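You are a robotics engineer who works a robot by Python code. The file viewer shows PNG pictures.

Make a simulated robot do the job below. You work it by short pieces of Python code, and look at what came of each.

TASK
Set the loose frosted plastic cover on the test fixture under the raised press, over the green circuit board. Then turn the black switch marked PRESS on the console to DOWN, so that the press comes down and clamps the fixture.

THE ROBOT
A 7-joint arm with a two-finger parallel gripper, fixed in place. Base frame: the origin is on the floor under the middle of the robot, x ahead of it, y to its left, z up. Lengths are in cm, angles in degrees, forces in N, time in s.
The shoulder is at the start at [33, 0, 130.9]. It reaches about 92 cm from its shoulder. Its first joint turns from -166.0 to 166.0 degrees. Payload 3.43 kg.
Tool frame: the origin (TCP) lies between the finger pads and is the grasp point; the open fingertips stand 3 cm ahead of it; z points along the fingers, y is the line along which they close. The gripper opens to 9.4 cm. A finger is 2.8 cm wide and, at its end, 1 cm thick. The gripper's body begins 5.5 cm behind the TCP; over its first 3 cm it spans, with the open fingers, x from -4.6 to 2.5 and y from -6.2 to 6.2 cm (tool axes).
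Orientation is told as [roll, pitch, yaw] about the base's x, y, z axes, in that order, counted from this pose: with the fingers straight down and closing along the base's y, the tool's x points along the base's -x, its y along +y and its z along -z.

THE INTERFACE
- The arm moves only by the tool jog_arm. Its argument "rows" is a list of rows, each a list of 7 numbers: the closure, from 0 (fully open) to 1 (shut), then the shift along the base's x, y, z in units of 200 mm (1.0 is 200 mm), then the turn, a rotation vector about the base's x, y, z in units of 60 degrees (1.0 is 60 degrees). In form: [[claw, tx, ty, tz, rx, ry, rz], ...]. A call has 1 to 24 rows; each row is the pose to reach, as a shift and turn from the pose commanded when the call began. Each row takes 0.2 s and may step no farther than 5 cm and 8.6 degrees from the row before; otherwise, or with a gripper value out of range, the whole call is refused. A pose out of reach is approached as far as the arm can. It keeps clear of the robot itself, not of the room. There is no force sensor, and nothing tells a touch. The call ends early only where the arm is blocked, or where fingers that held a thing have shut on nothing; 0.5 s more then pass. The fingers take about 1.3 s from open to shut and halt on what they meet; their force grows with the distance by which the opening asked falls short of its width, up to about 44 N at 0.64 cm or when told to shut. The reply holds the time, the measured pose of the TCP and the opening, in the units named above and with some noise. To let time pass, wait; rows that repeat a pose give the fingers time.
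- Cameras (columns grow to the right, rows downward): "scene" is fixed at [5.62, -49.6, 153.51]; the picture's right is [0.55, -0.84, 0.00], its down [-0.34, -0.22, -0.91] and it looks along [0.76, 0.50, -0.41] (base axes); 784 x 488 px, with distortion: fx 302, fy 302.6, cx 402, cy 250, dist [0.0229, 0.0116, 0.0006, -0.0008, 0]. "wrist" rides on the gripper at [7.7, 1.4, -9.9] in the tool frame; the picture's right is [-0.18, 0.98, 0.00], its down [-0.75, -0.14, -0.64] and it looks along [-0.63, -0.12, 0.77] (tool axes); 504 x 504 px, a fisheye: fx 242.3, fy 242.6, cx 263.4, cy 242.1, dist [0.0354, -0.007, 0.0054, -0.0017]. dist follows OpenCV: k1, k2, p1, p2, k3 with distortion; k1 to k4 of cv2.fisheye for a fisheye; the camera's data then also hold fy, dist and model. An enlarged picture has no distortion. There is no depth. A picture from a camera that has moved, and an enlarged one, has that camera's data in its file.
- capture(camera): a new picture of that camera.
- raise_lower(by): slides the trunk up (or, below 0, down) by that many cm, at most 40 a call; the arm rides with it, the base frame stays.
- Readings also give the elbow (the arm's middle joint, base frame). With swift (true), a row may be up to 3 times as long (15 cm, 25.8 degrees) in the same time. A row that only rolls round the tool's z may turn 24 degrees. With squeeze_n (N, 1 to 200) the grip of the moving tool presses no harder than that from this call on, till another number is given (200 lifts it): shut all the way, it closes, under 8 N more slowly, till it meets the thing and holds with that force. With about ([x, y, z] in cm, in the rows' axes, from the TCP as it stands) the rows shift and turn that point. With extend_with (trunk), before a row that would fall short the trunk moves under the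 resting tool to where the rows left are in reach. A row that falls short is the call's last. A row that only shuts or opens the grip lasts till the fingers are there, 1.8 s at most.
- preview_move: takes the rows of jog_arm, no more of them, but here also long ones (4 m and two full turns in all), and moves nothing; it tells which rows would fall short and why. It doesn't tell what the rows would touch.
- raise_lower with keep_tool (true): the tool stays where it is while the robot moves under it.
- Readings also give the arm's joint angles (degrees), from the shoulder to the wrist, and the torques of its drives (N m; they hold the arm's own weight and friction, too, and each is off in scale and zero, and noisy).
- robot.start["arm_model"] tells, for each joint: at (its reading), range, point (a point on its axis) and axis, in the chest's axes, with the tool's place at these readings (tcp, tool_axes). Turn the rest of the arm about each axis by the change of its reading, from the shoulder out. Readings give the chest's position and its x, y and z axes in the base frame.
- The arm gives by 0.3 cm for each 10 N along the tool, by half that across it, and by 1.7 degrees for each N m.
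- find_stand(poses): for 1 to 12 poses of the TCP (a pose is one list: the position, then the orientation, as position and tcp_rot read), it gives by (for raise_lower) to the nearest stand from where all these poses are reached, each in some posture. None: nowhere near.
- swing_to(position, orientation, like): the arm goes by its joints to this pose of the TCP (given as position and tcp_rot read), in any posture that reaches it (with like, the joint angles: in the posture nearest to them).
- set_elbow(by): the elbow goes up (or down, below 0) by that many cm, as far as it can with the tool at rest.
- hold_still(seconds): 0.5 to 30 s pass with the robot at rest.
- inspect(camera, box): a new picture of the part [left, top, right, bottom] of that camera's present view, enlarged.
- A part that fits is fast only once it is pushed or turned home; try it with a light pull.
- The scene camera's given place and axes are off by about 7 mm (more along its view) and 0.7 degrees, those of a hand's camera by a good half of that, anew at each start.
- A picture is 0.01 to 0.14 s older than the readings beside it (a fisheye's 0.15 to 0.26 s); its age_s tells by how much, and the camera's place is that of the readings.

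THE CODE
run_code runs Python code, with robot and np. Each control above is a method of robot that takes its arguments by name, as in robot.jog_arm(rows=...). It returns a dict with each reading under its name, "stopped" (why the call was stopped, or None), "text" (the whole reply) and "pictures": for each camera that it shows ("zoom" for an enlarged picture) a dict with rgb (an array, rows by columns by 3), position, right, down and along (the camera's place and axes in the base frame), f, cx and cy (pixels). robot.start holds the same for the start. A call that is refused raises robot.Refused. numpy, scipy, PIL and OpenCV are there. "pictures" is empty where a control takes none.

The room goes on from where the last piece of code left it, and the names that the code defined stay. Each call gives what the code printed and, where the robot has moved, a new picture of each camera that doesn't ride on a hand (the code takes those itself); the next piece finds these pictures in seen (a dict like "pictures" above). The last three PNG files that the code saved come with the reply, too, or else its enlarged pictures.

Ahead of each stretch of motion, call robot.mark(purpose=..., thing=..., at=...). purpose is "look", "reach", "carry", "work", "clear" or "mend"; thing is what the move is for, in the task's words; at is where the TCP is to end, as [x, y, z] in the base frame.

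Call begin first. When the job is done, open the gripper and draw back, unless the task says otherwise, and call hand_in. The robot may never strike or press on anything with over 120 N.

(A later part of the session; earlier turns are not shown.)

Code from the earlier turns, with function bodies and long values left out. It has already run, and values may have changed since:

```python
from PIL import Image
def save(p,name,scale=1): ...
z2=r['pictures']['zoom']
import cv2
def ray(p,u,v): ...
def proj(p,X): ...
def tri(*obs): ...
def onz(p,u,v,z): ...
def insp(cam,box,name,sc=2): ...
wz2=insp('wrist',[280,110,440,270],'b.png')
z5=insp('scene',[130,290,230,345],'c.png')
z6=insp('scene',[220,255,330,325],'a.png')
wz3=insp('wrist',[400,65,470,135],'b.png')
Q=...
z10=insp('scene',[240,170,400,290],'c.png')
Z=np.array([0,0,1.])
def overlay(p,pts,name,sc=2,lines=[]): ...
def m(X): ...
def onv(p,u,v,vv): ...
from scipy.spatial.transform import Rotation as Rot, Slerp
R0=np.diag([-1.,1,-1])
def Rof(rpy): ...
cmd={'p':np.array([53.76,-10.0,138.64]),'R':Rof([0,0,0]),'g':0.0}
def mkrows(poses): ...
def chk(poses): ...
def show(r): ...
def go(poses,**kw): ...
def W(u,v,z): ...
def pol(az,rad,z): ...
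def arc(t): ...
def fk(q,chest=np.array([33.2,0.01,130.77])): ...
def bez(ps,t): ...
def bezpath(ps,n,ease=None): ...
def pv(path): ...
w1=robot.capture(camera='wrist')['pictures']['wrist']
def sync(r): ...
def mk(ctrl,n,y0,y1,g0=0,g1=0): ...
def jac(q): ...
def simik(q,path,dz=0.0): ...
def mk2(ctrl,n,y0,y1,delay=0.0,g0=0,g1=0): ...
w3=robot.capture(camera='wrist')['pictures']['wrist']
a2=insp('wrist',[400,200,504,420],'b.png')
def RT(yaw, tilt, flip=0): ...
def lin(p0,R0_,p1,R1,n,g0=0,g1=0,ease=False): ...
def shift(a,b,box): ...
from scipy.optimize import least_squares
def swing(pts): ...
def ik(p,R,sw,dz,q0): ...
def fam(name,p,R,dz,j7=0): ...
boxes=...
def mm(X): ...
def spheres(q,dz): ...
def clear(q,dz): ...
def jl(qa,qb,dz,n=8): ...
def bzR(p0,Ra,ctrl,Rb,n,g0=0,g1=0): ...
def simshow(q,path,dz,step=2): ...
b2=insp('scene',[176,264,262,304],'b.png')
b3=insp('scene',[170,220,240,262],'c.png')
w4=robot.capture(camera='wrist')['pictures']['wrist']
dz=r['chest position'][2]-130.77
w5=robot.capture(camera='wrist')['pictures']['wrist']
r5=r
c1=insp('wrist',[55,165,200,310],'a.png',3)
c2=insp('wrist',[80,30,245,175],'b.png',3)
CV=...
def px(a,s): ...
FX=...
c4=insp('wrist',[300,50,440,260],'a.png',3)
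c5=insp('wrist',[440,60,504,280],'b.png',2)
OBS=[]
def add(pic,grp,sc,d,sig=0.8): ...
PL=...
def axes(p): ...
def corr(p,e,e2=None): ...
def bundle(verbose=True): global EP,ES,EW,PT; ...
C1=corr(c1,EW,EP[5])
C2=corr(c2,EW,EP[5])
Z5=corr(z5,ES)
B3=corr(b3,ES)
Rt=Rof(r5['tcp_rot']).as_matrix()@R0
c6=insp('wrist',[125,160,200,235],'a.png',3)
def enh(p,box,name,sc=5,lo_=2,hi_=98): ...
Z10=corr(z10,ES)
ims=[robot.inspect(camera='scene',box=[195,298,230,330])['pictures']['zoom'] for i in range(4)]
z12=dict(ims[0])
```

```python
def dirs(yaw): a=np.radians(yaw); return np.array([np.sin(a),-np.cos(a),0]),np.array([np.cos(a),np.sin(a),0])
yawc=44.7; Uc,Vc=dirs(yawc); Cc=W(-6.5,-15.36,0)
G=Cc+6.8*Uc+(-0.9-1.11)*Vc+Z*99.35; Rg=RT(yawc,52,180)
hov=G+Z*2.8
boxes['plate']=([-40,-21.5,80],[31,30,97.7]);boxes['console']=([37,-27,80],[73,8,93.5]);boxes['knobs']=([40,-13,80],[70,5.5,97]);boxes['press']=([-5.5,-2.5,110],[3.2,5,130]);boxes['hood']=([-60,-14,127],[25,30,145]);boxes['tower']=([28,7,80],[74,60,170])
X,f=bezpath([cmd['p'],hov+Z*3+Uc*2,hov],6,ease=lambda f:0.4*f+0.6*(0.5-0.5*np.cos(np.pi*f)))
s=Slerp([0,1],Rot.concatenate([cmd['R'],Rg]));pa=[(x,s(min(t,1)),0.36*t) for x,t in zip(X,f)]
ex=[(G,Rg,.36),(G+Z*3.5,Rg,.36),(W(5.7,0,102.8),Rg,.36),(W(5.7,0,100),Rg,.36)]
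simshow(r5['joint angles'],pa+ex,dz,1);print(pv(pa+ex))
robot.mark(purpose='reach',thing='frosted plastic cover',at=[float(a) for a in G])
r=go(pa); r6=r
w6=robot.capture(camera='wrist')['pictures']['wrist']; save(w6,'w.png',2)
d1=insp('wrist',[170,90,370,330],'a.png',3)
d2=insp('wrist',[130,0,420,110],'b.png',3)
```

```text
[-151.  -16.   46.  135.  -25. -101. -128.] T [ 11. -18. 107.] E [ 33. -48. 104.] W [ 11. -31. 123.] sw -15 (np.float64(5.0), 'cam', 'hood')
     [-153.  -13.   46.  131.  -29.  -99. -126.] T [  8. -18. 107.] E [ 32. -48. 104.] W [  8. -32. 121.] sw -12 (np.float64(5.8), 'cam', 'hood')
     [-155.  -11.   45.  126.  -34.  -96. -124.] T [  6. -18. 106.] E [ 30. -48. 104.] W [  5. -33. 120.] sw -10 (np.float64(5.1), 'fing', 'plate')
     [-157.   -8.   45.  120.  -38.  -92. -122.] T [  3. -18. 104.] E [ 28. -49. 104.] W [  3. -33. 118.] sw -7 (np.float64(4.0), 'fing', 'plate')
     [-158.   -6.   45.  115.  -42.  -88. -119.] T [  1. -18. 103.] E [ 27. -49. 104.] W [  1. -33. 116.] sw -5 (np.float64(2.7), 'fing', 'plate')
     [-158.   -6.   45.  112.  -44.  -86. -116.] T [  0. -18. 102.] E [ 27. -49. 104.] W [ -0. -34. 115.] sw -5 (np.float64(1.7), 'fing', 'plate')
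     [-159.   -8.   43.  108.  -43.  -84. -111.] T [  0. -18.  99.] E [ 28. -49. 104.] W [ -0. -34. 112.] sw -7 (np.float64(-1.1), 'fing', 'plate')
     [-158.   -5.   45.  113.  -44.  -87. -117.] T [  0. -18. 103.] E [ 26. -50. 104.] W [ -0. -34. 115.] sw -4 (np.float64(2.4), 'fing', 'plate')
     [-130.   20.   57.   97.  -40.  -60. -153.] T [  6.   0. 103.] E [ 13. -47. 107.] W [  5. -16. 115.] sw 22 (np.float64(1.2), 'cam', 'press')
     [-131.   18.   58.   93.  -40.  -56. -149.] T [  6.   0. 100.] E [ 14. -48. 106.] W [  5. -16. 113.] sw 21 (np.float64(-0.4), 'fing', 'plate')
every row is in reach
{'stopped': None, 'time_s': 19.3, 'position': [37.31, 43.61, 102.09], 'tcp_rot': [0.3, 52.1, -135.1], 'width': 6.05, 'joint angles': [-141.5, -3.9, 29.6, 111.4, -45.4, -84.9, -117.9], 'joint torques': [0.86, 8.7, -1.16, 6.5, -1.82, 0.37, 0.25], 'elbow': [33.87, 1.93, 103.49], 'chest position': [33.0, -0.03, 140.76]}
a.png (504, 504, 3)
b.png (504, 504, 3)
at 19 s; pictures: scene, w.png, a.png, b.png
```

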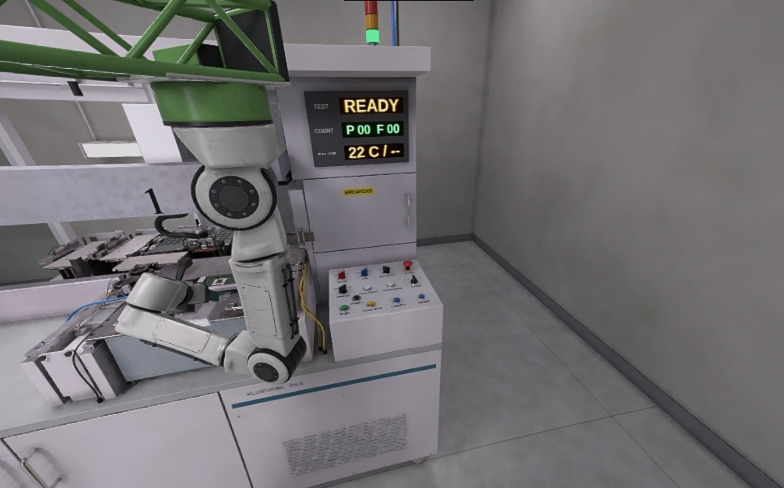

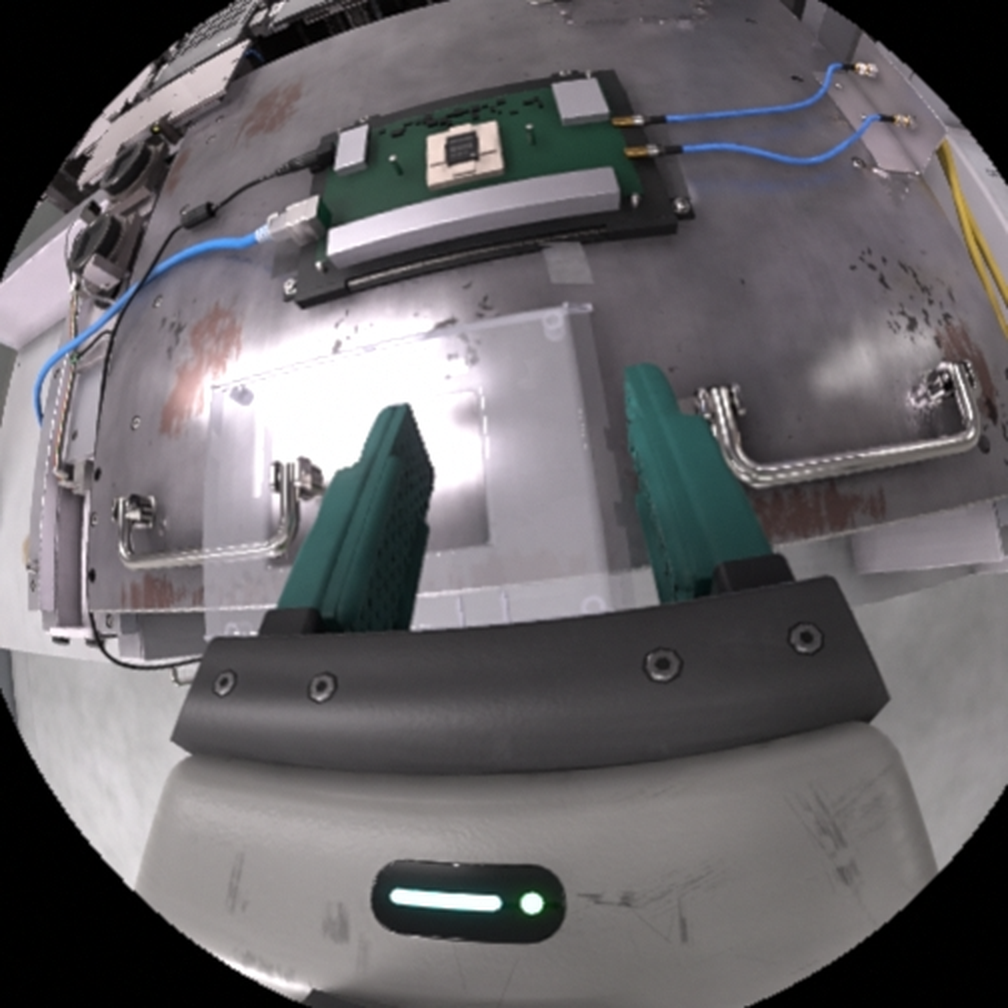

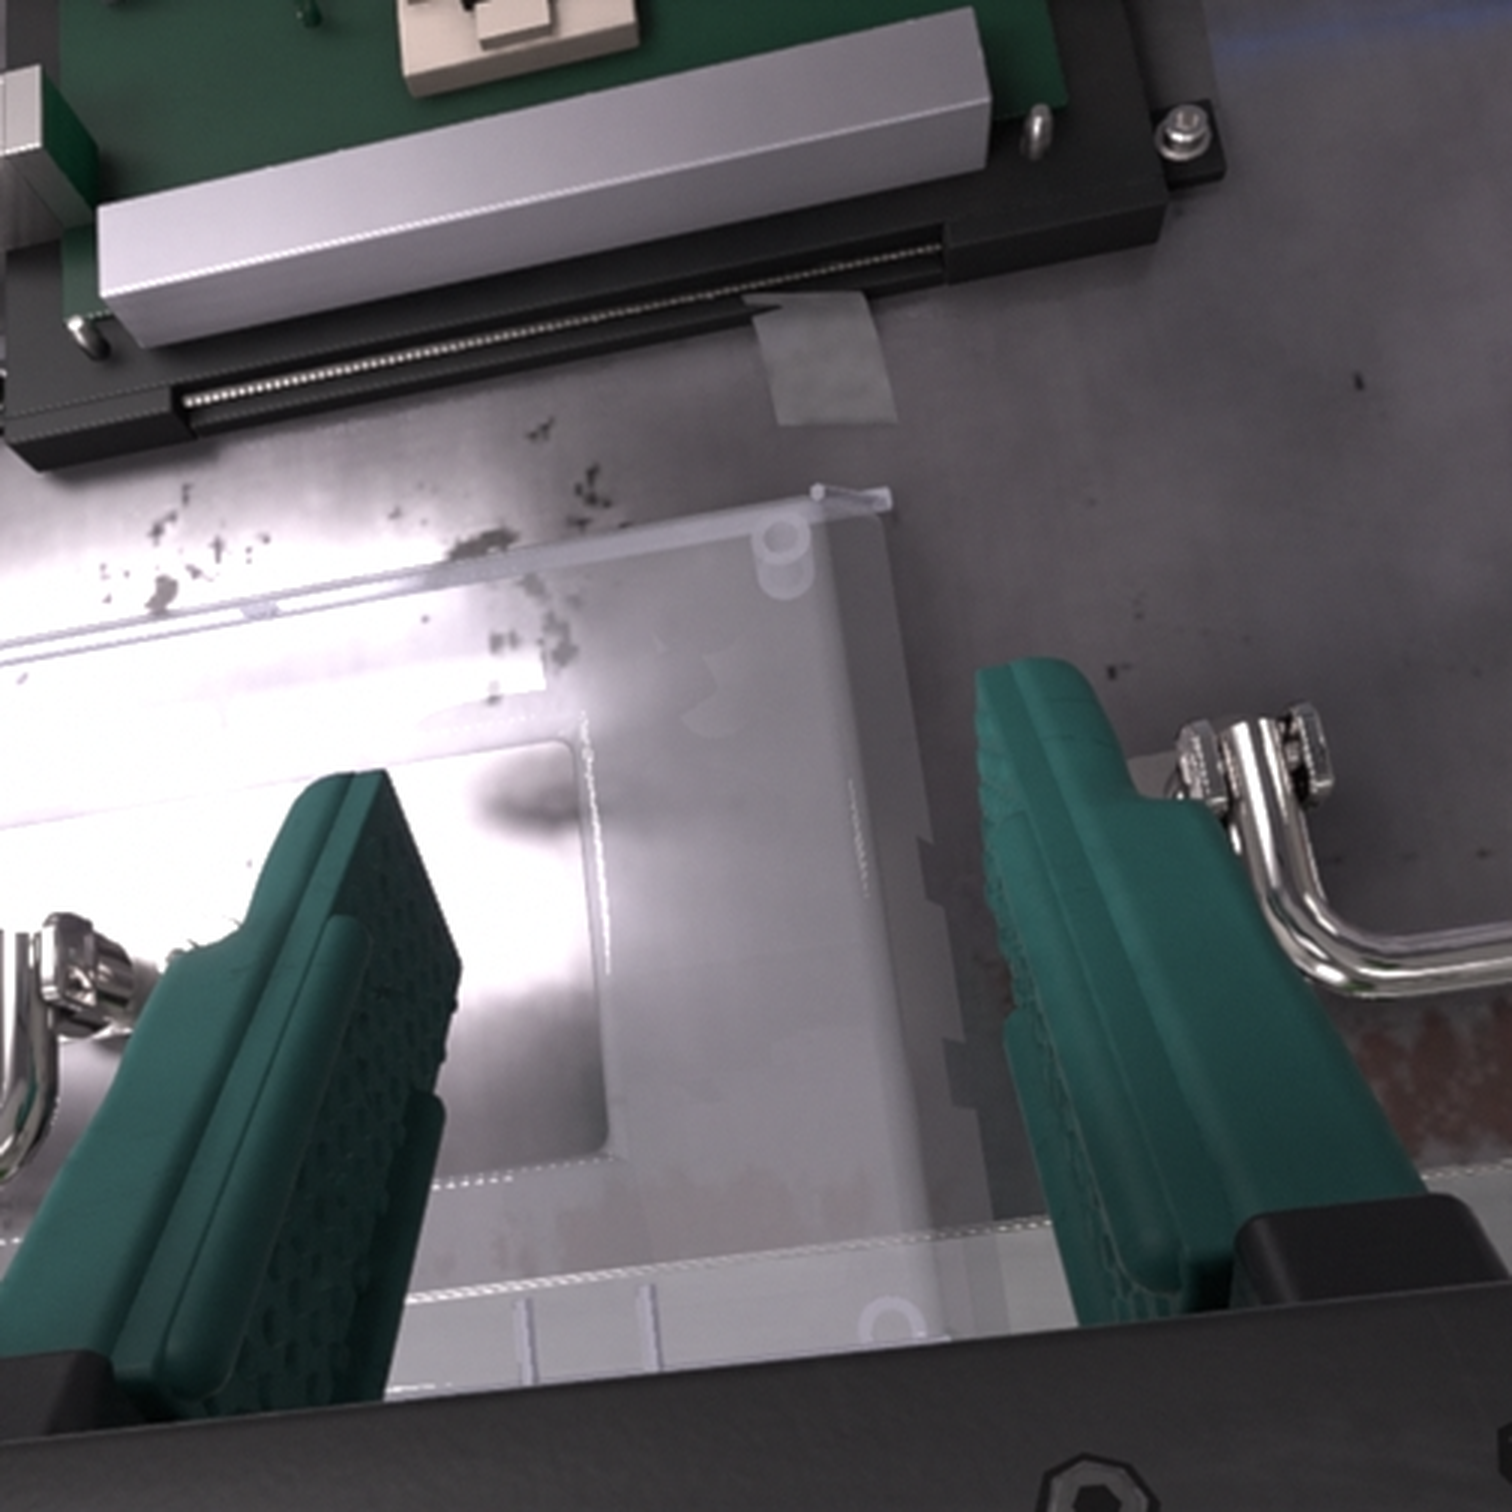

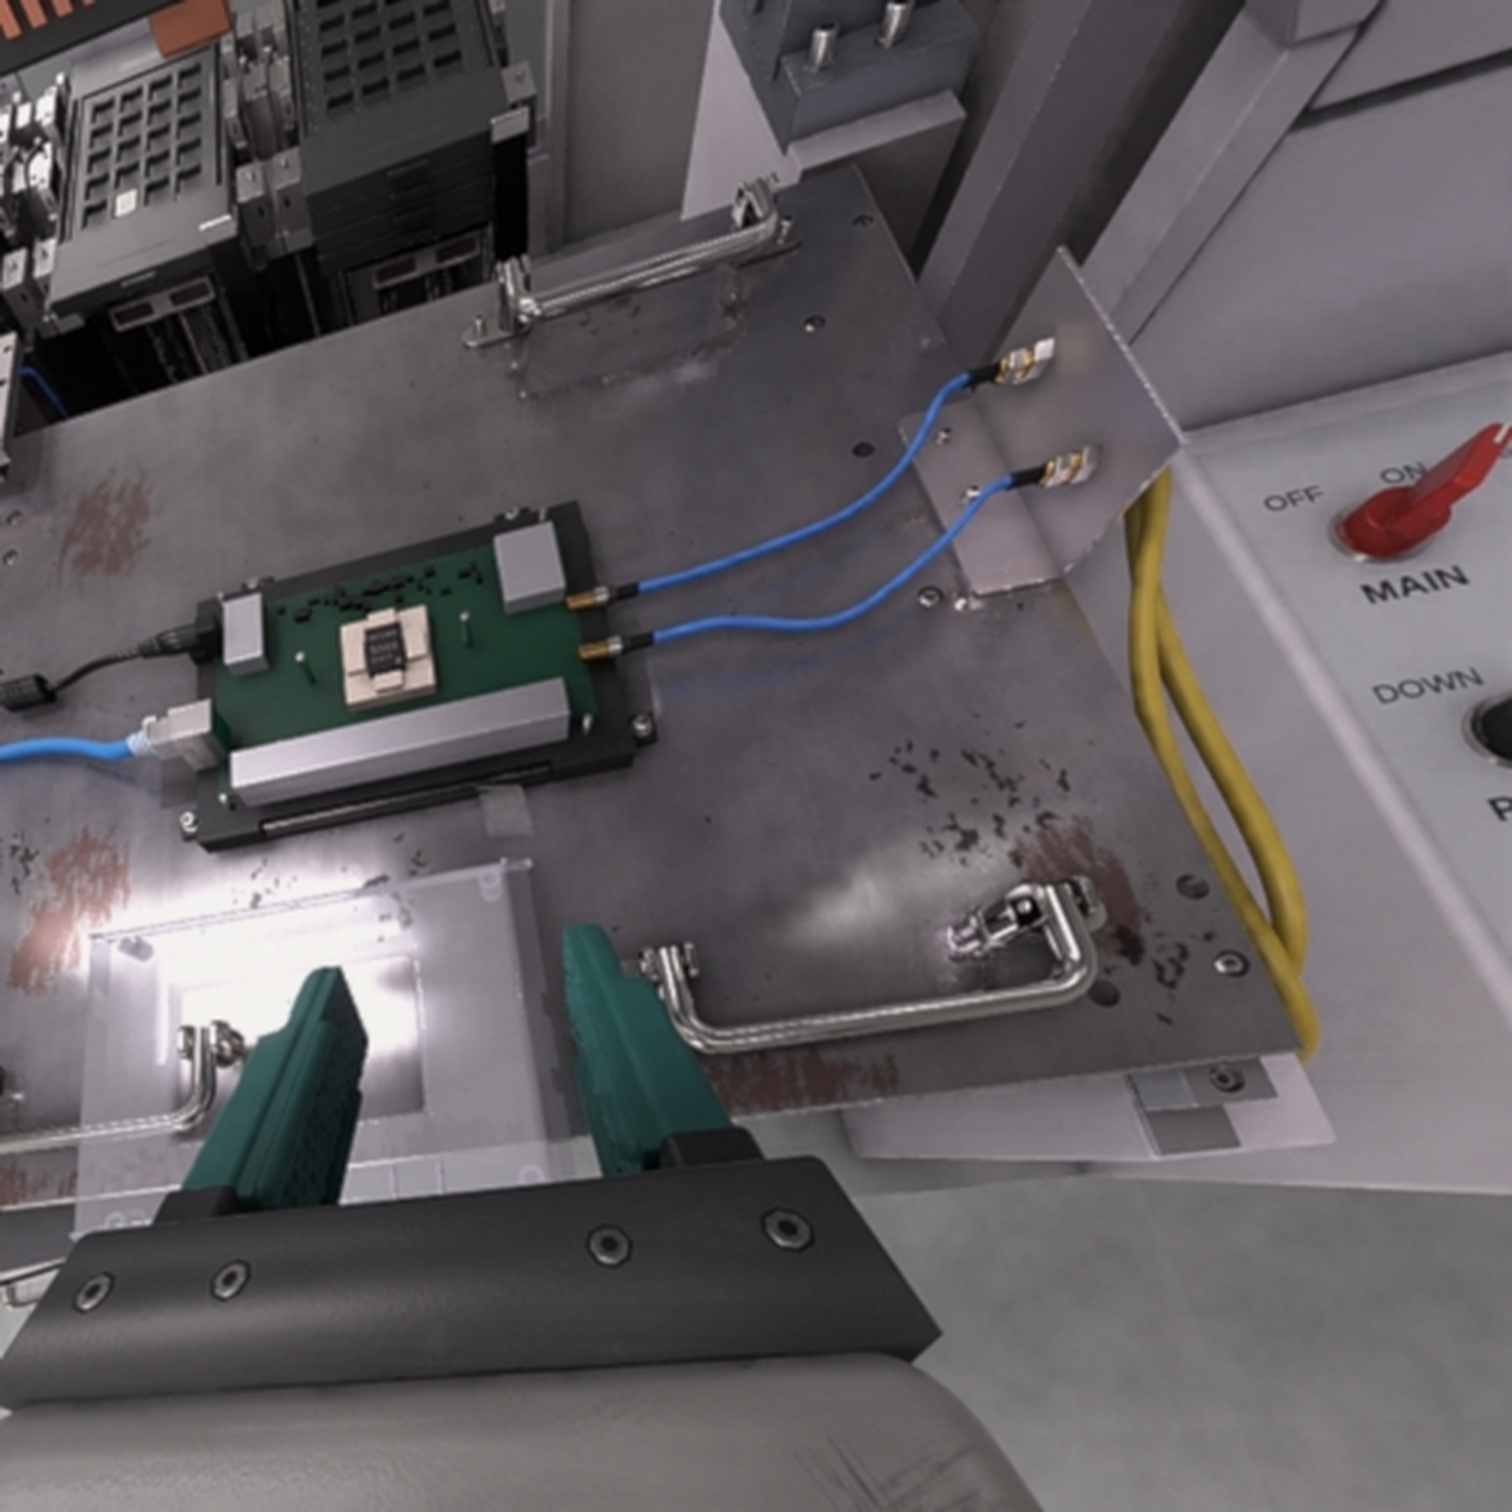

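```python
d3=insp('wrist',[90,180,160,325],'a.png',3)
d4=insp('wrist',[165,45,325,150],'b.png',3)
d5=insp('wrist',[225,190,320,280],'c.png',3)
```

```text
a.png (504, 504, 3)
b.png (504, 504, 3)
c.png (504, 504, 3)
at 19 s; pictures: a.png, b.png, c.png
```

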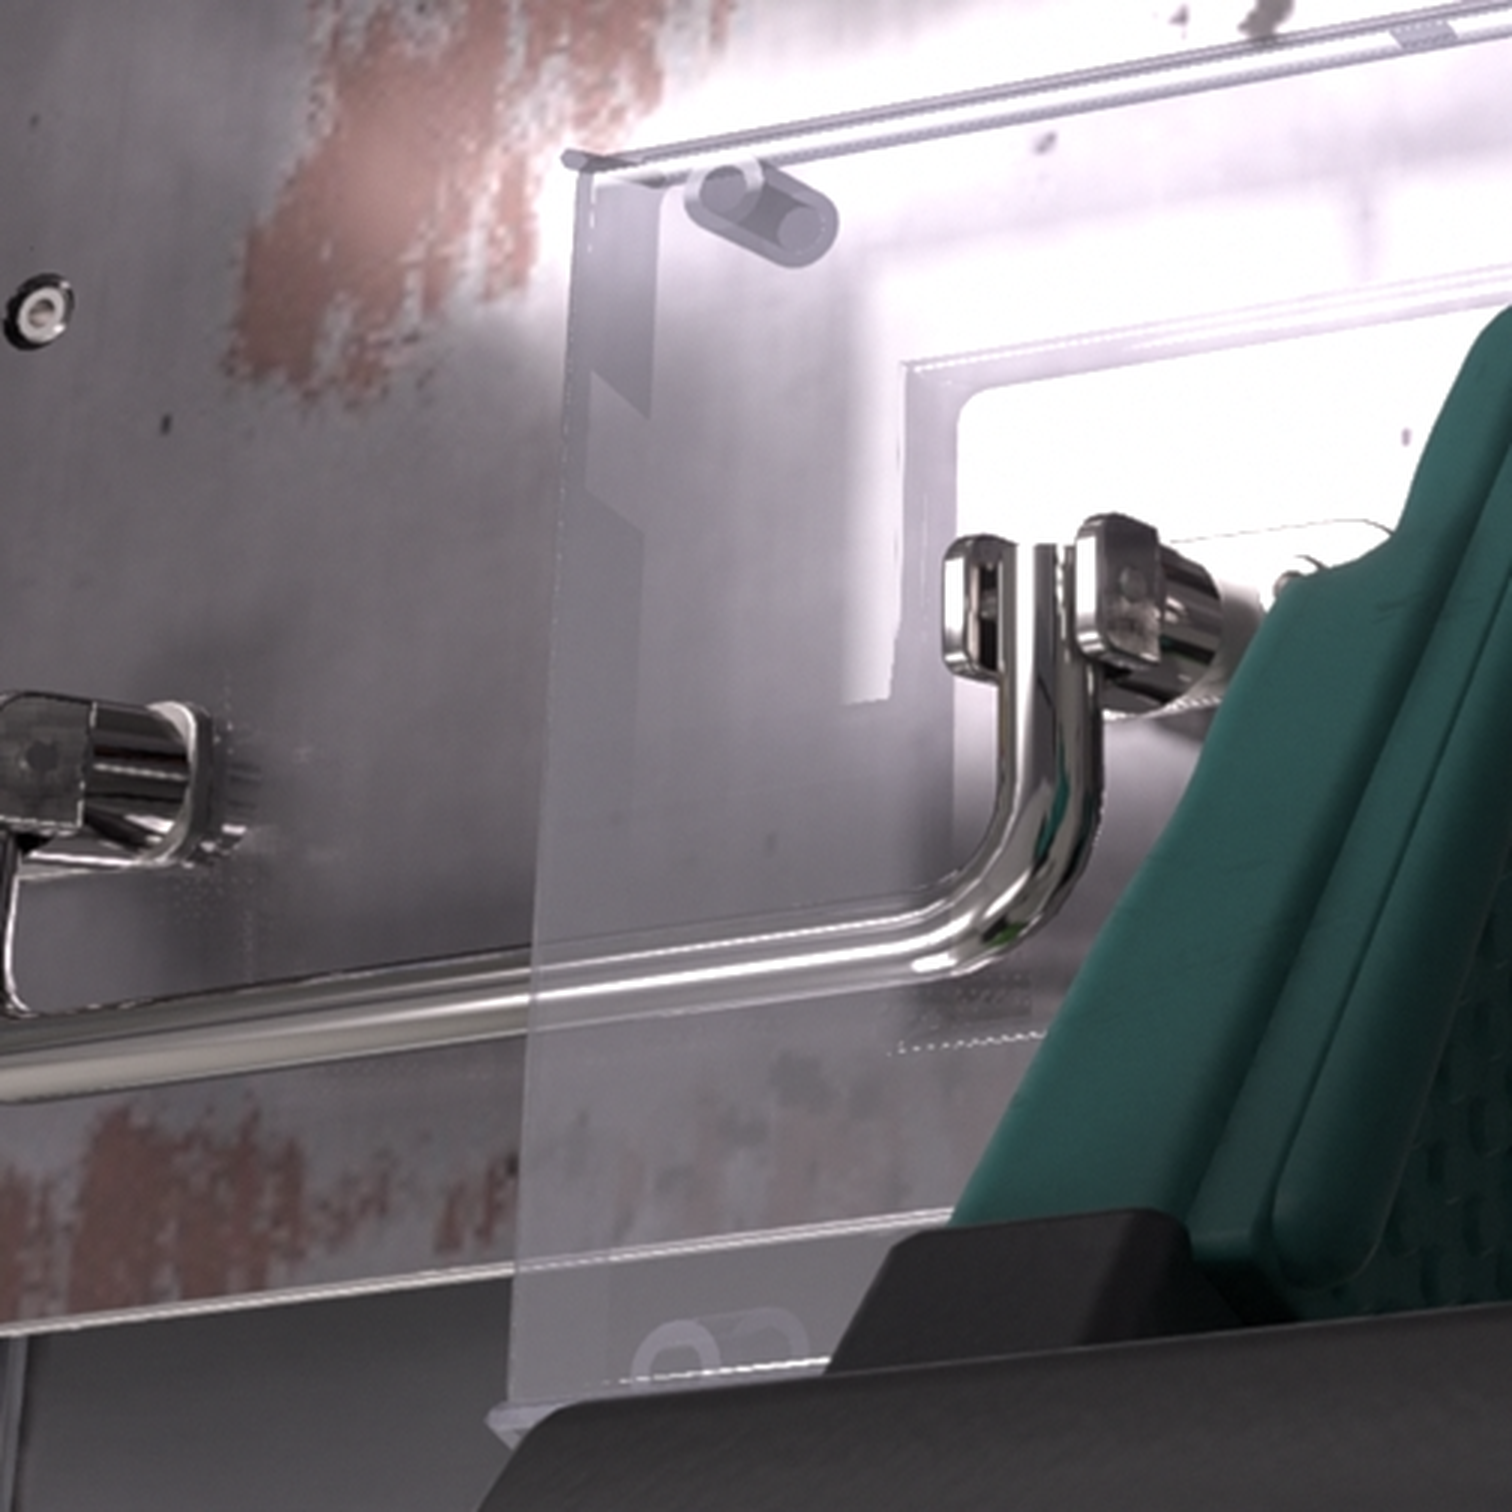

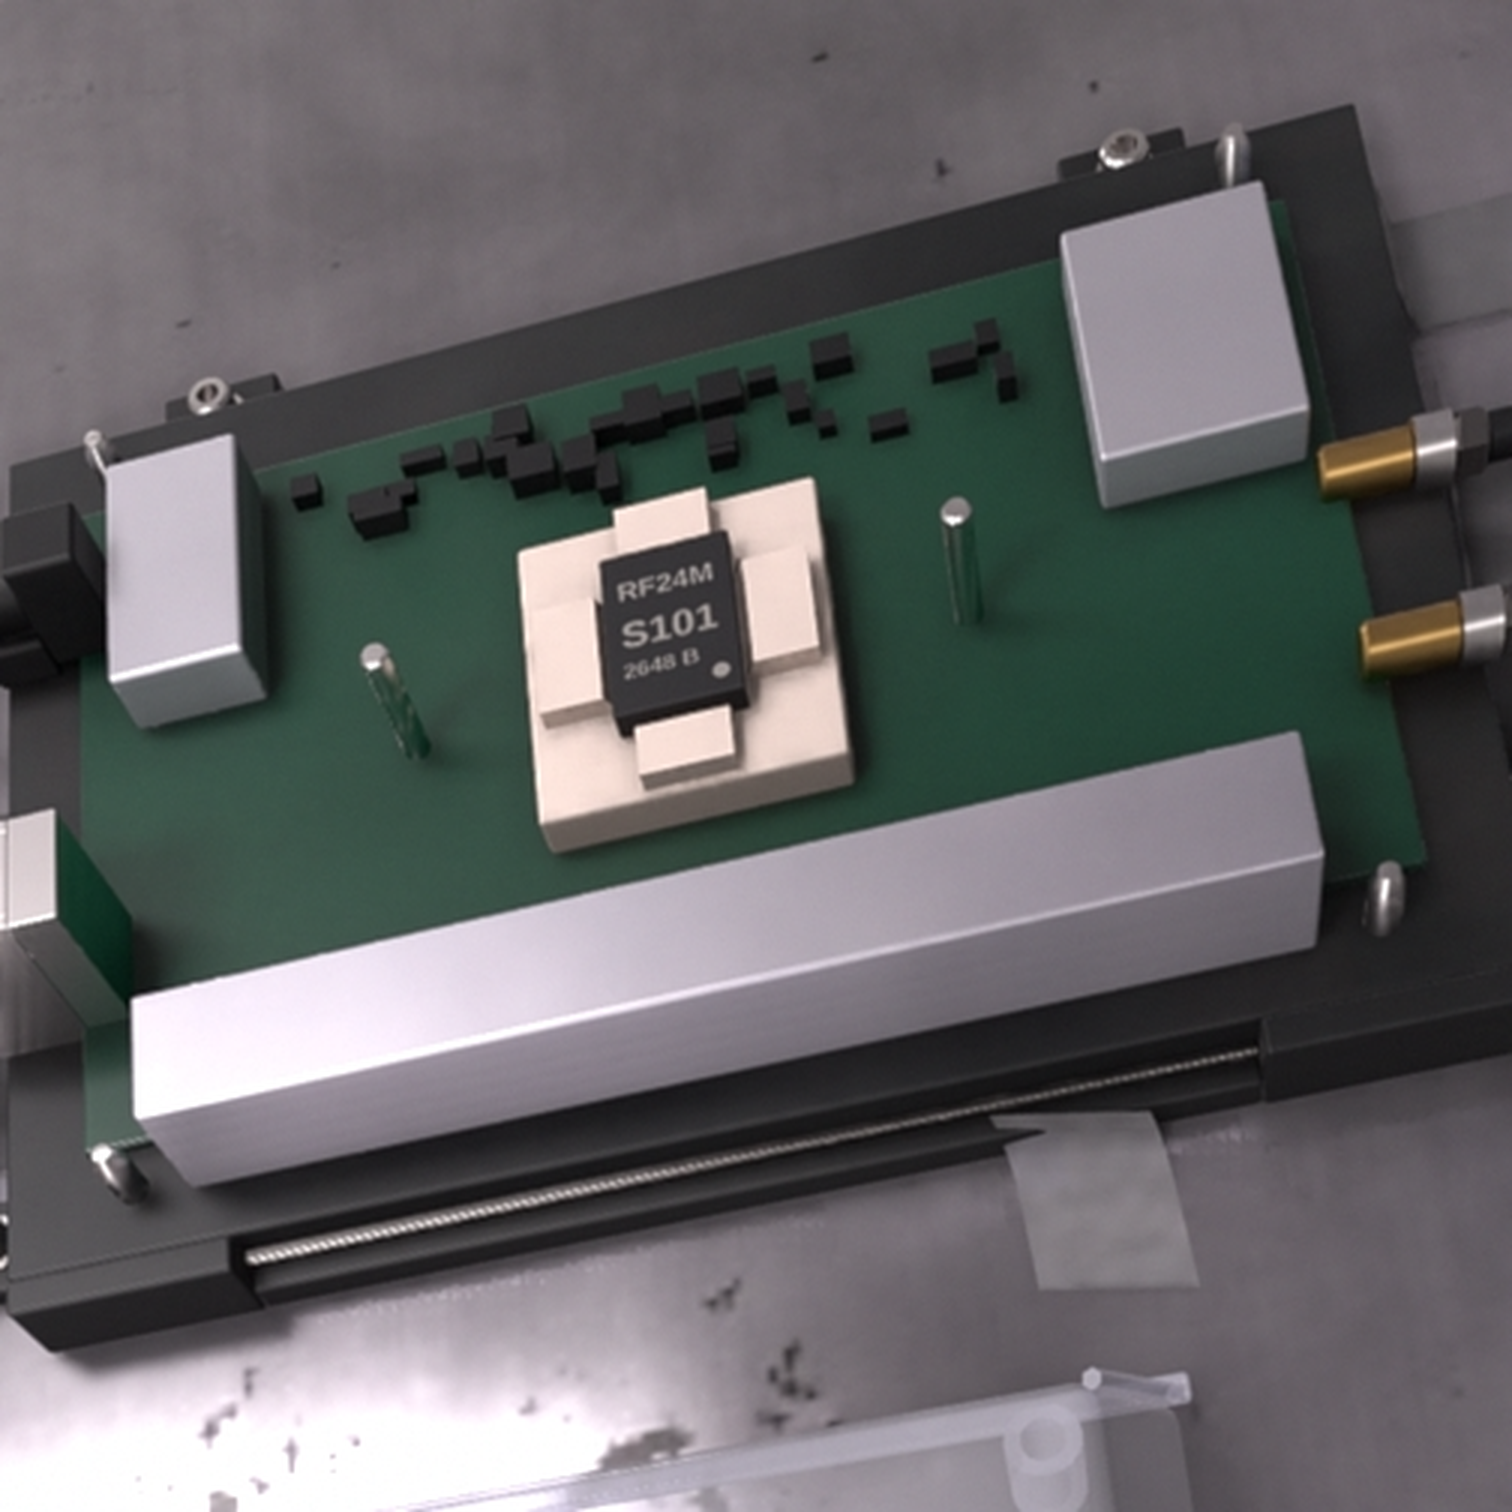

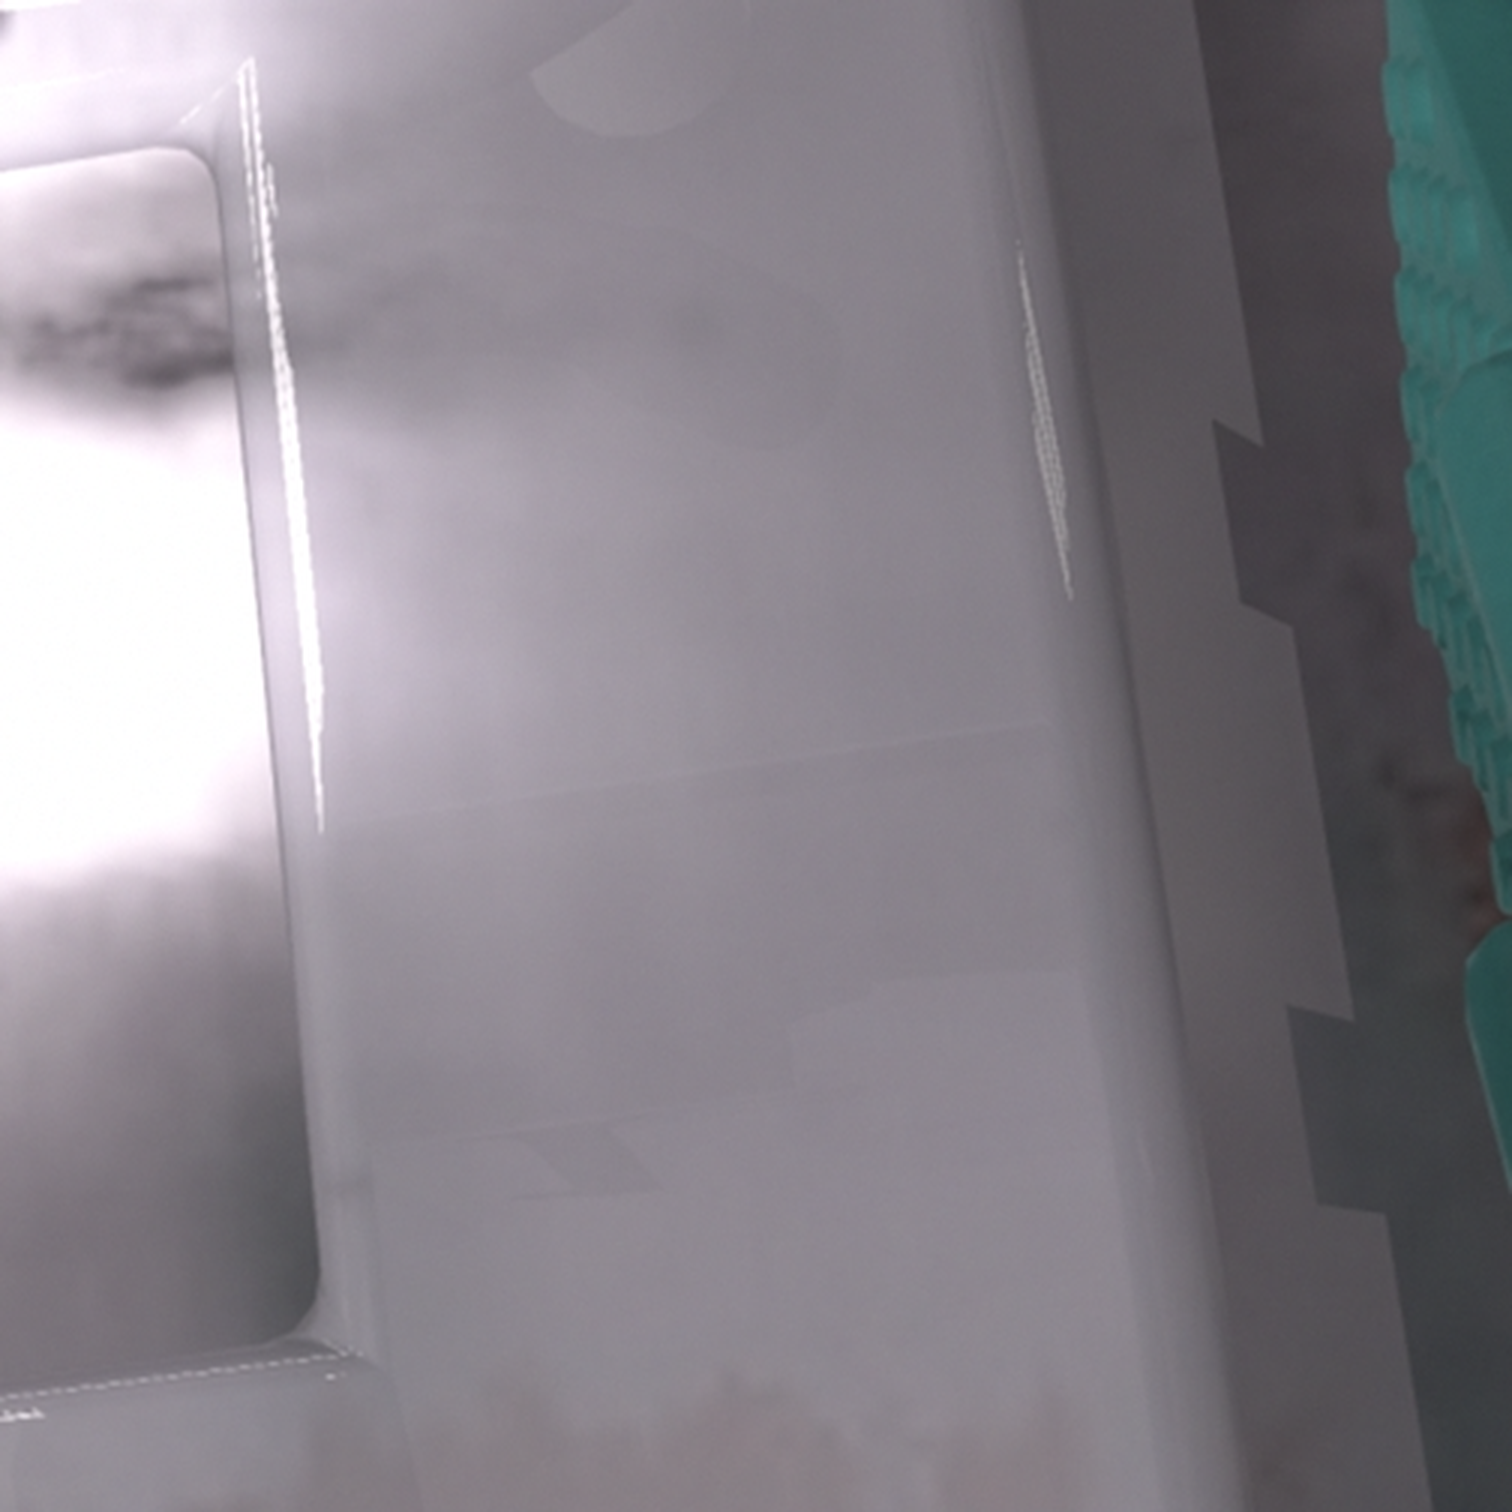

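```python
add(d4,6,3,{'pFL':(99,1151),'pFR':(1390,867),'pBR':(1235,126),'pBL':(92,435),'gL':(374,657),'gR':(956,510),'scrBR':(1124,145),'scrBL':(207,393),'chipdot':(722,669),'baseBR':(1353,104),'barBR':(1299,732),'barFR':(1324,852),'canBR':(1261,182),'canFL':(1099,458),'rjBR':(55,810),'BRt':(1092,1379),'BRb':(1182,1387),'sBRt':(1044,1440),'sBRb':(1050,1487),'tapeL':(1040,1288),'tapeR':(1198,1286),'sockBR':(812,478),'sockBL':(519,552)})
add(c2,5,3,{'sockBR':(958,838),'sockBL':(778,878)})
add(c6,5,3,{'tapeL':(988,131),'tapeR':(1264,146),'sBRt':(914,486),'sBRb':(998,531),'winI':(372,1020),'winO':(392,958),'n1':(1297,1226)},1.2)
add(d1,6,3,{'dot':(1358,380),'sFRt':(891,1327)})
add(d5,6,3,{'winI':(198,157),'winO':(250,60),'n1':(1263,446)},1.5)
add(d3,6,3,{'BLt':(571,159),'sBLt':(724,190),'sBLb':(799,227),'sFLt':(675,1361),'sFLb':(768,1346),'FLt':(495,1418),'dotA':(1406,436)},1.0)
add(d2,6,3,{'screw':(1231,964),'h1':(1192,886),'screw2':(930,597),'Mmark':(1501,432)})
bundle()
D5=corr(d5,EW,EP[6])
print()
for n,a,zz in [('win',(270,730),97.3),('bead',(310,700),97.65),('top',(1050,720),97.65),('shoulder',(1140,720),97.35),('bot',(1308,720),95.55),('notchtop',(1240,602),96.3)]: print(n,m(onz(D5,*px(a,3),zz)))
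print(m(onz(corr(d1,EW,EP[6]),*px((891,1327),3),96.6)))
print(m(cmd['p']),m(r6['position']))
```

```text
ES [ 0.23  0.71  0.26 -1.02 -0.04  1.38] EW [ 0.16 -0.17  0.39  0.28 -0.05 -0.3 ] sd [0.13 0.15 0.29 0.14 0.12 0.18] rms 0.49
{0: [-0.04, -0.07, 0.03, -0.04, 0.09, 0.01], 1: [0.02, -0.02, 0.01, -0.04, -0.05, -0.03], 3: [-0.06, 0.13, -0.02, 0.02, 0.01, 0.28], 4: [0.05, 0.01, 0.01, 0.02, -0.05, -0.06], 5: [-0.08, -0.06, 0.01, 0.18, -0.22, -0.09], 6: [0.11, 0.03, -0.03, -0.22, 0.38, -0.03]}
[]
BLb [-15.87  -8.14  95.62]; BLt [-14.88  -9.22  97.64]; BRb [ 3.36 -8.82 95.42]; BRt [ 2.26 -9.78 97.48]; CLEAR [ 50.38 -20.99  92.98]; FLb [-16.49 -21.97  95.61]; FLt [-15.22 -20.95  97.71]; FRb [  2.91 -22.63  95.41]; LOWER [ 59.41 -21.28  92.98]; Mmark [42.67  0.91 94.87]; Pmark [42.38 -9.58 94.86]; RAISE [ 68.36 -21.54  92.98]; RESET [ 46.01 -15.89  92.98]; TEST [ 41.38 -20.79  92.98]; TFRONT [ 50.61 -10.55  92.99]; TREAR [ 59.66 -10.72  92.99]; bBR [ 6.94  7.79 96.26]; bFL [-9.33 -3.35 96.26]; bFR [ 6.58 -3.75 96.18]; barBR [ 5.86 -2.34 97.51]; barFR [ 5.83 -4.   97.49]; baseBR [ 8.76  8.78 96.18]; baseFLt [-11.24  -4.29  95.96]; canBR [ 7.11  6.64 96.99]; canFL [ 4.44  3.06 96.93]; chipdot [-0.59  1.08 97.17]; corner [ 25.88 -20.81  95.28]; dot [10.71 -8.47 95.32]; dotA [ -7.62 -12.77  95.32]; gL [-4.86  2.13 97.63]; gR [ 2.54  1.92 97.62]; gRb [ 2.54  1.94 96.4 ]; h1 [ 25.22 -14.89  95.33]; h2 [ 21.31 -18.    95.32]; hscrew [ 21.31 -15.09  96.1 ]; hscrewL [ -8.5  -14.39  96.11]; n1 [  3.08 -14.58  95.41]; pBL [-8.91  8.28 96.91]; pBR [ 6.98  7.82 96.92]; pFL [-9.25 -3.38 96.91]; pFR [ 6.64 -3.82 96.92]; rjBR [-9.    0.66 97.94]; sBLb [-14.28  -9.13  95.46]; sBLt [-14.18  -9.22  96.57]; sBRb [ 1.64 -9.69 95.33]; sBRt [ 1.65 -9.7  96.38]; sFLb [-14.62 -20.74  95.47]; sFLt [-14.6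  -20.73  96.54]; scrBL [-7.68 10.06 95.94]; scrBR [ 5.82  9.66 95.94]; scrFL [-11.66  -3.14  95.94]; scrFR [ 9.05 -3.78 95.94]; screw [ 25.23 -17.75  95.32]; screw2 [21.68 -0.46 95.31]; sma1 [ 6.95 -0.47 96.69]; sma2 [ 7.06  2.46 96.55]; sockBL [-3.06  4.26 96.84]; sockBR [ 0.88  4.19 96.79]; tapeL [ 1.94 -7.05 95.33]; tapeR [ 3.8  -7.49 95.31]; winI [ -1.85 -12.71  97.27]; winO [ -1.47 -12.42  97.56]; 
win [ -1.84 -15.67  97.3 ]
bead [ -1.58 -15.66  97.65]
top [  1.74 -16.37  97.65]
shoulder [  2.15 -16.37  97.35]
bot [  3.03 -16.08  95.55]
notchtop [  2.76 -15.62  96.3 ]
[  1.27 -21.27  96.6 ]
[  0.23 -17.61 102.15] [-4.0000e-02 -1.7660e+01  1.0209e+02]
at 19 s; pictures: none, as the robot has not moved
```

```python
Rt=Rof(r6['tcp_rot']).as_matrix()@R0
for a in [(385,769),(462,968),(977,668)]:
    o,d=ray(corr(d1,EW),*px(a,3));o=Rt.T@(o-r6['position']);d=Rt.T@d;print((o+d*(2.5-o[2])/d[2]).round(2),o.round(2))
D5r=corr(d5,EW)
ptsT=[(onz(D5r,*px(a,3),zz)-r6['position']) for a,zz in [((280,830),97.25),((1140,720),97.25),((1308,720),95.42)]]
print([(round(p@Uc,2),round(p@Vc,2)) for p in ptsT])
Cc=(PT['sBRb']+PT['sFLb'])/2; print(m(Cc),(Cc-r6['position'])@Vc,(Cc-r6['position'])@Uc)
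```

```text
[ 1.54 -3.04  2.5 ] [ 7.72  1.63 -9.61]
[-1.21 -3.04  2.5 ] [ 7.72  1.63 -9.61]
[1.58 3.2  2.5 ] [ 7.72  1.63 -9.61]
[(np.float64(-1.92), np.float64(1.49)), (np.float64(2.12), np.float64(1.43)), (np.float64(3.01), np.float64(1.78))]
[ -6.49 -15.22  95.4 ] 2.2196591964581853 -6.5363334001161135
at 19 s; pictures: none, as the robot has not moved
```

```python
G=cmd['p']+0.2*Uc+0.2*Vc-2.95*Z
pa=lin(cmd['p'],Rg,G,Rg,4,.36,.36,ease=True)+[(G,Rg,1.0)]
robot.mark(purpose='reach',thing='frosted plastic cover',at=[float(a) for a in G])
r=go(pa,squeeze_n=10); r7=r; print(m(r['position']))
w7=robot.capture(camera='wrist')['pictures']['wrist']; save(w7,'w.png',2)
e1=insp('wrist',[170,110,340,330],'a.png',3)
```

```text
{'stopped': None, 'time_s': 22.3, 'position': [37.81, 43.3, 99.15], 'tcp_rot': [0.4, 52.2, -135.0], 'width': 4.26, 'joint angles': [-140.8, -6.1, 28.3, 107.9, -45.2, -81.6, -113.4], 'joint torques': [1.15, 8.25, -1.18, 6.0, -1.62, 0.23, 0.3], 'elbow': [34.85, 0.74, 103.61], 'chest position': [33.0, -0.03, 140.76]}
[  0.54 -17.55  99.15]
a.png (504, 504, 3)
at 22 s; pictures: scene, w.png, a.png
```

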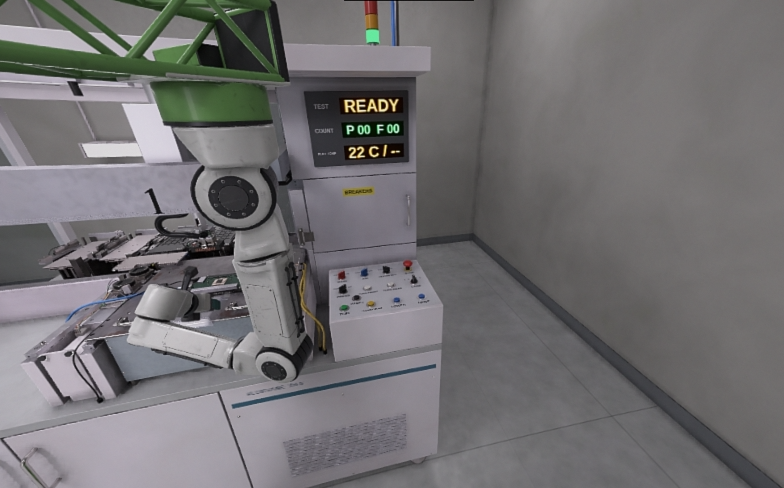

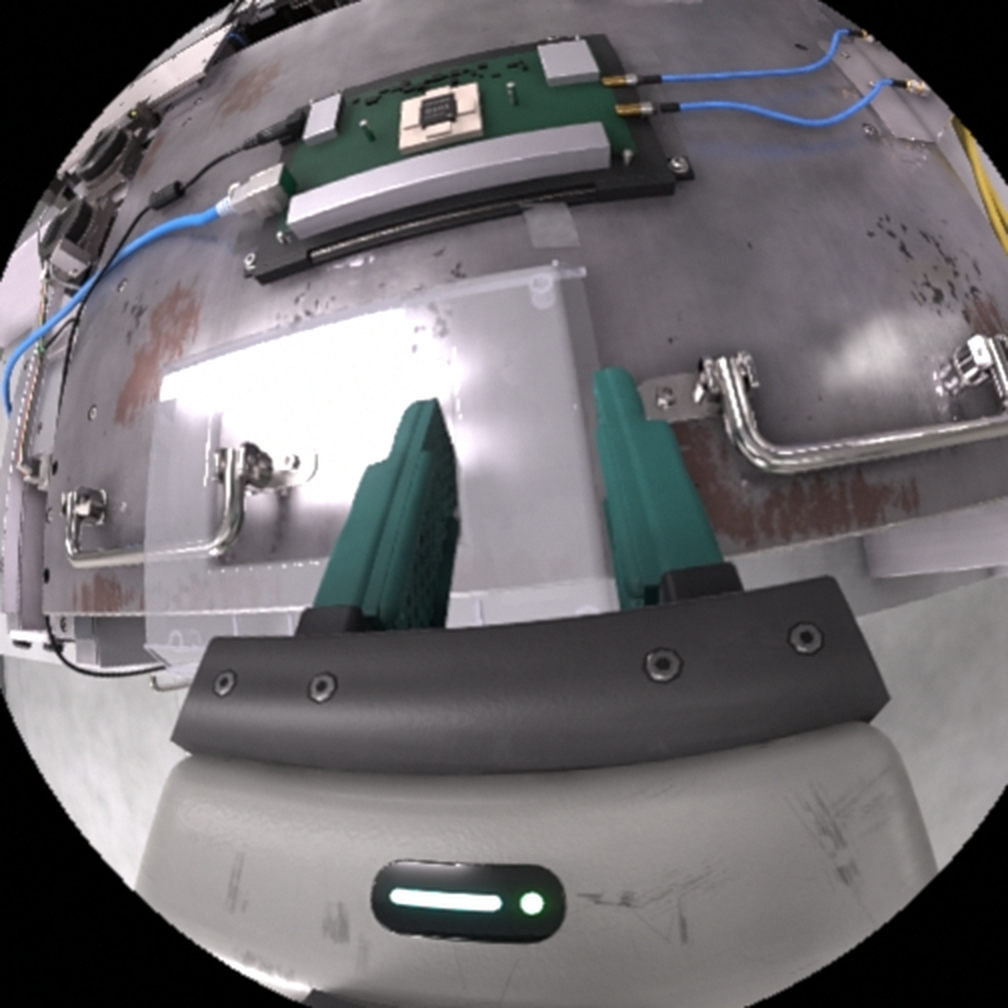

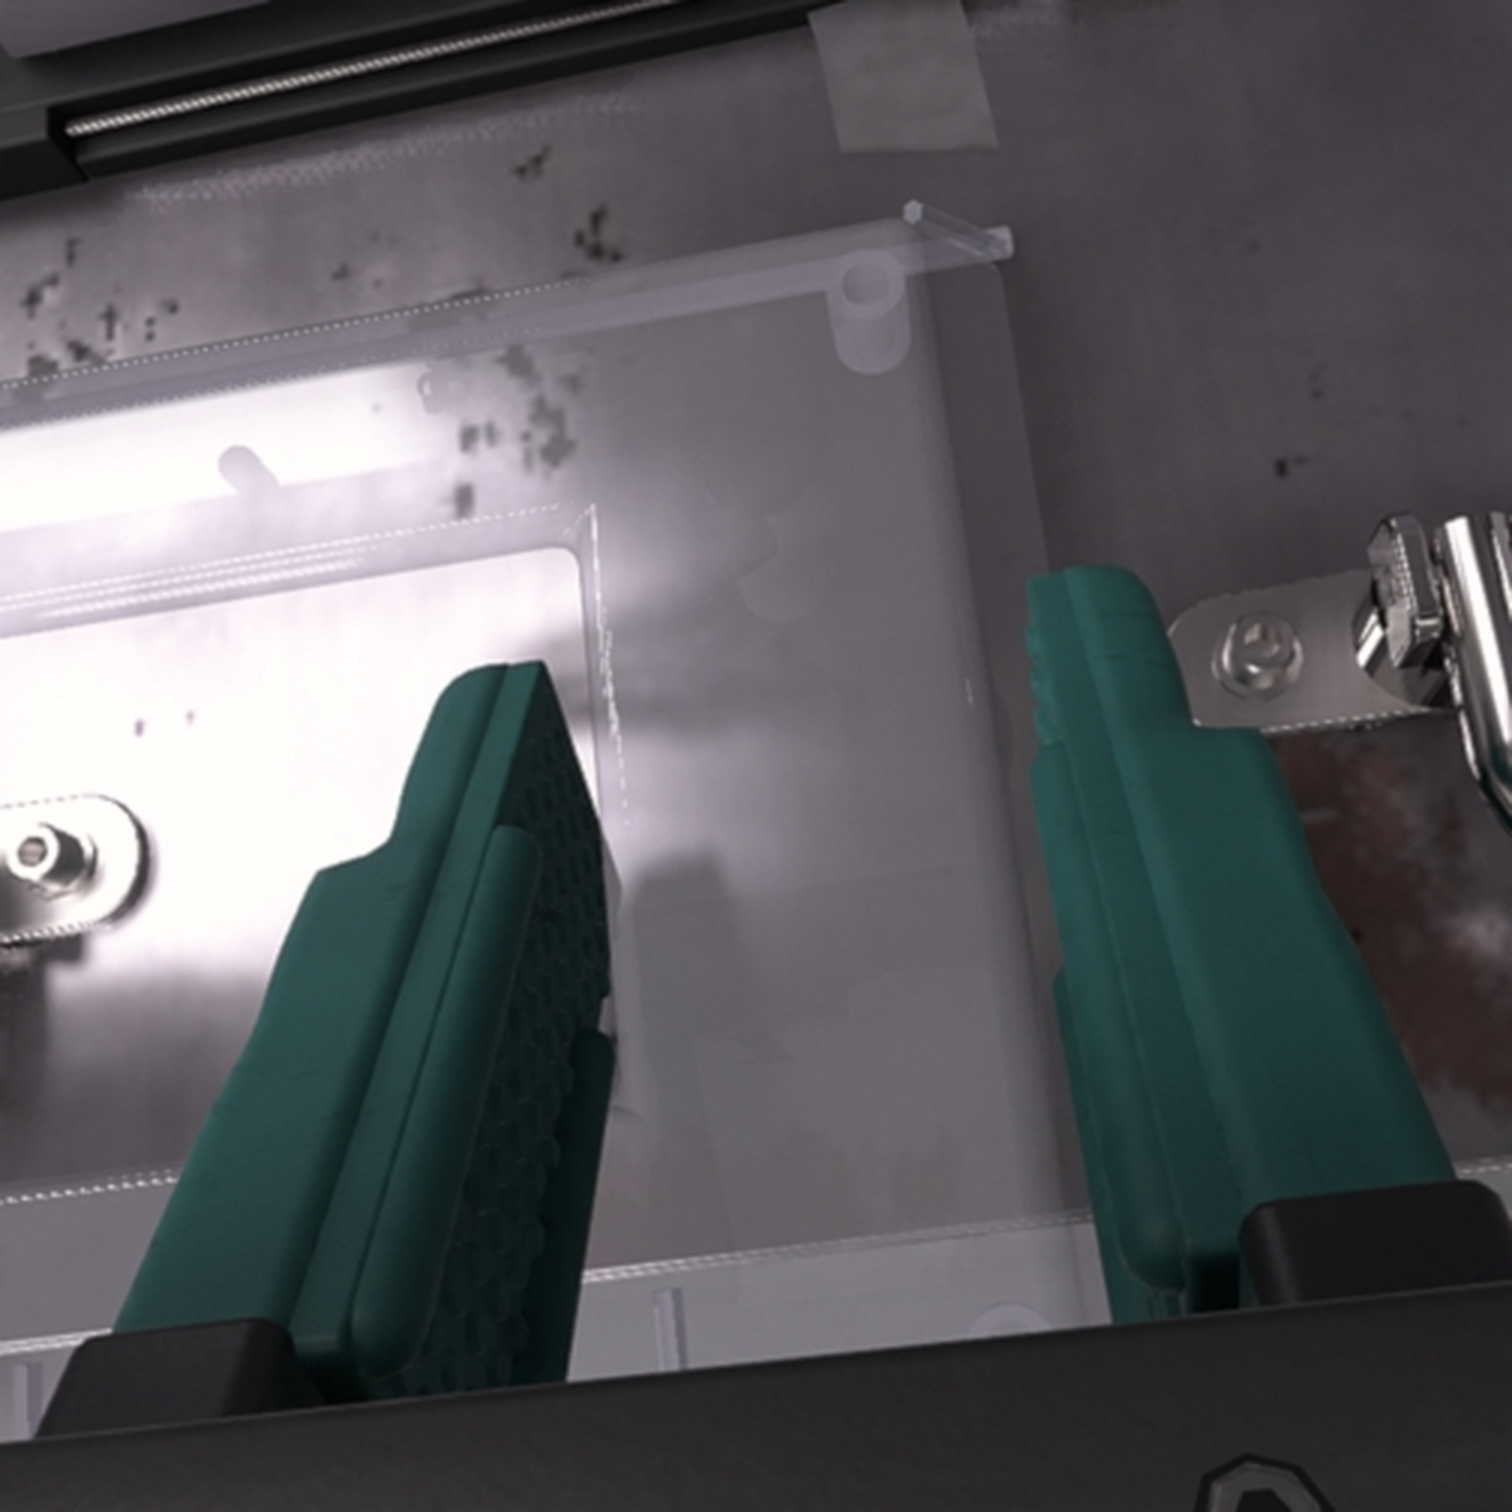

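```python
def z_(box): return robot.inspect(camera='wrist',box=box)['pictures']['zoom']
BX=[[70,170,120,220],[245,115,300,170],[65,295,115,345],[265,275,320,330]]
def quad(name,sc=1.5):
    ps=[z_(b) for b in BX];im=np.vstack([np.hstack([ps[0]['rgb'],ps[1]['rgb']]),np.hstack([ps[2]['rgb'],ps[3]['rgb']])]);save({'rgb':im},name,sc);return ps
q7=quad('a.png')
L=G+3.5*Z
robot.mark(purpose='carry',thing='frosted plastic cover',at=[float(a) for a in W(5.7,0,100)])
r=go(lin(G,Rg,L,Rg,5,1,1,ease=True)); r8=r; print(m(r['position']))
q8=quad('b.png')
w8=robot.capture(camera='wrist')['pictures']['wrist']; save(w8,'w.png',2)
```

```text
{'stopped': None, 'time_s': 23.8, 'position': [37.71, 43.55, 102.67], 'tcp_rot': [-0.3, 52.0, -135.5], 'width': 4.2, 'joint angles': [-139.4, -3.9, 28.2, 112.8, -44.9, -85.1, -119.0], 'joint torques': [1.41, 9.99, -1.21, 6.91, -1.92, 0.34, 0.22], 'elbow': [33.74, 1.55, 103.63], 'chest position': [33.0, -0.03, 140.76]}
[  0.3  -17.43 102.67]
at 24 s; pictures: scene, a.png, b.png, w.png
```

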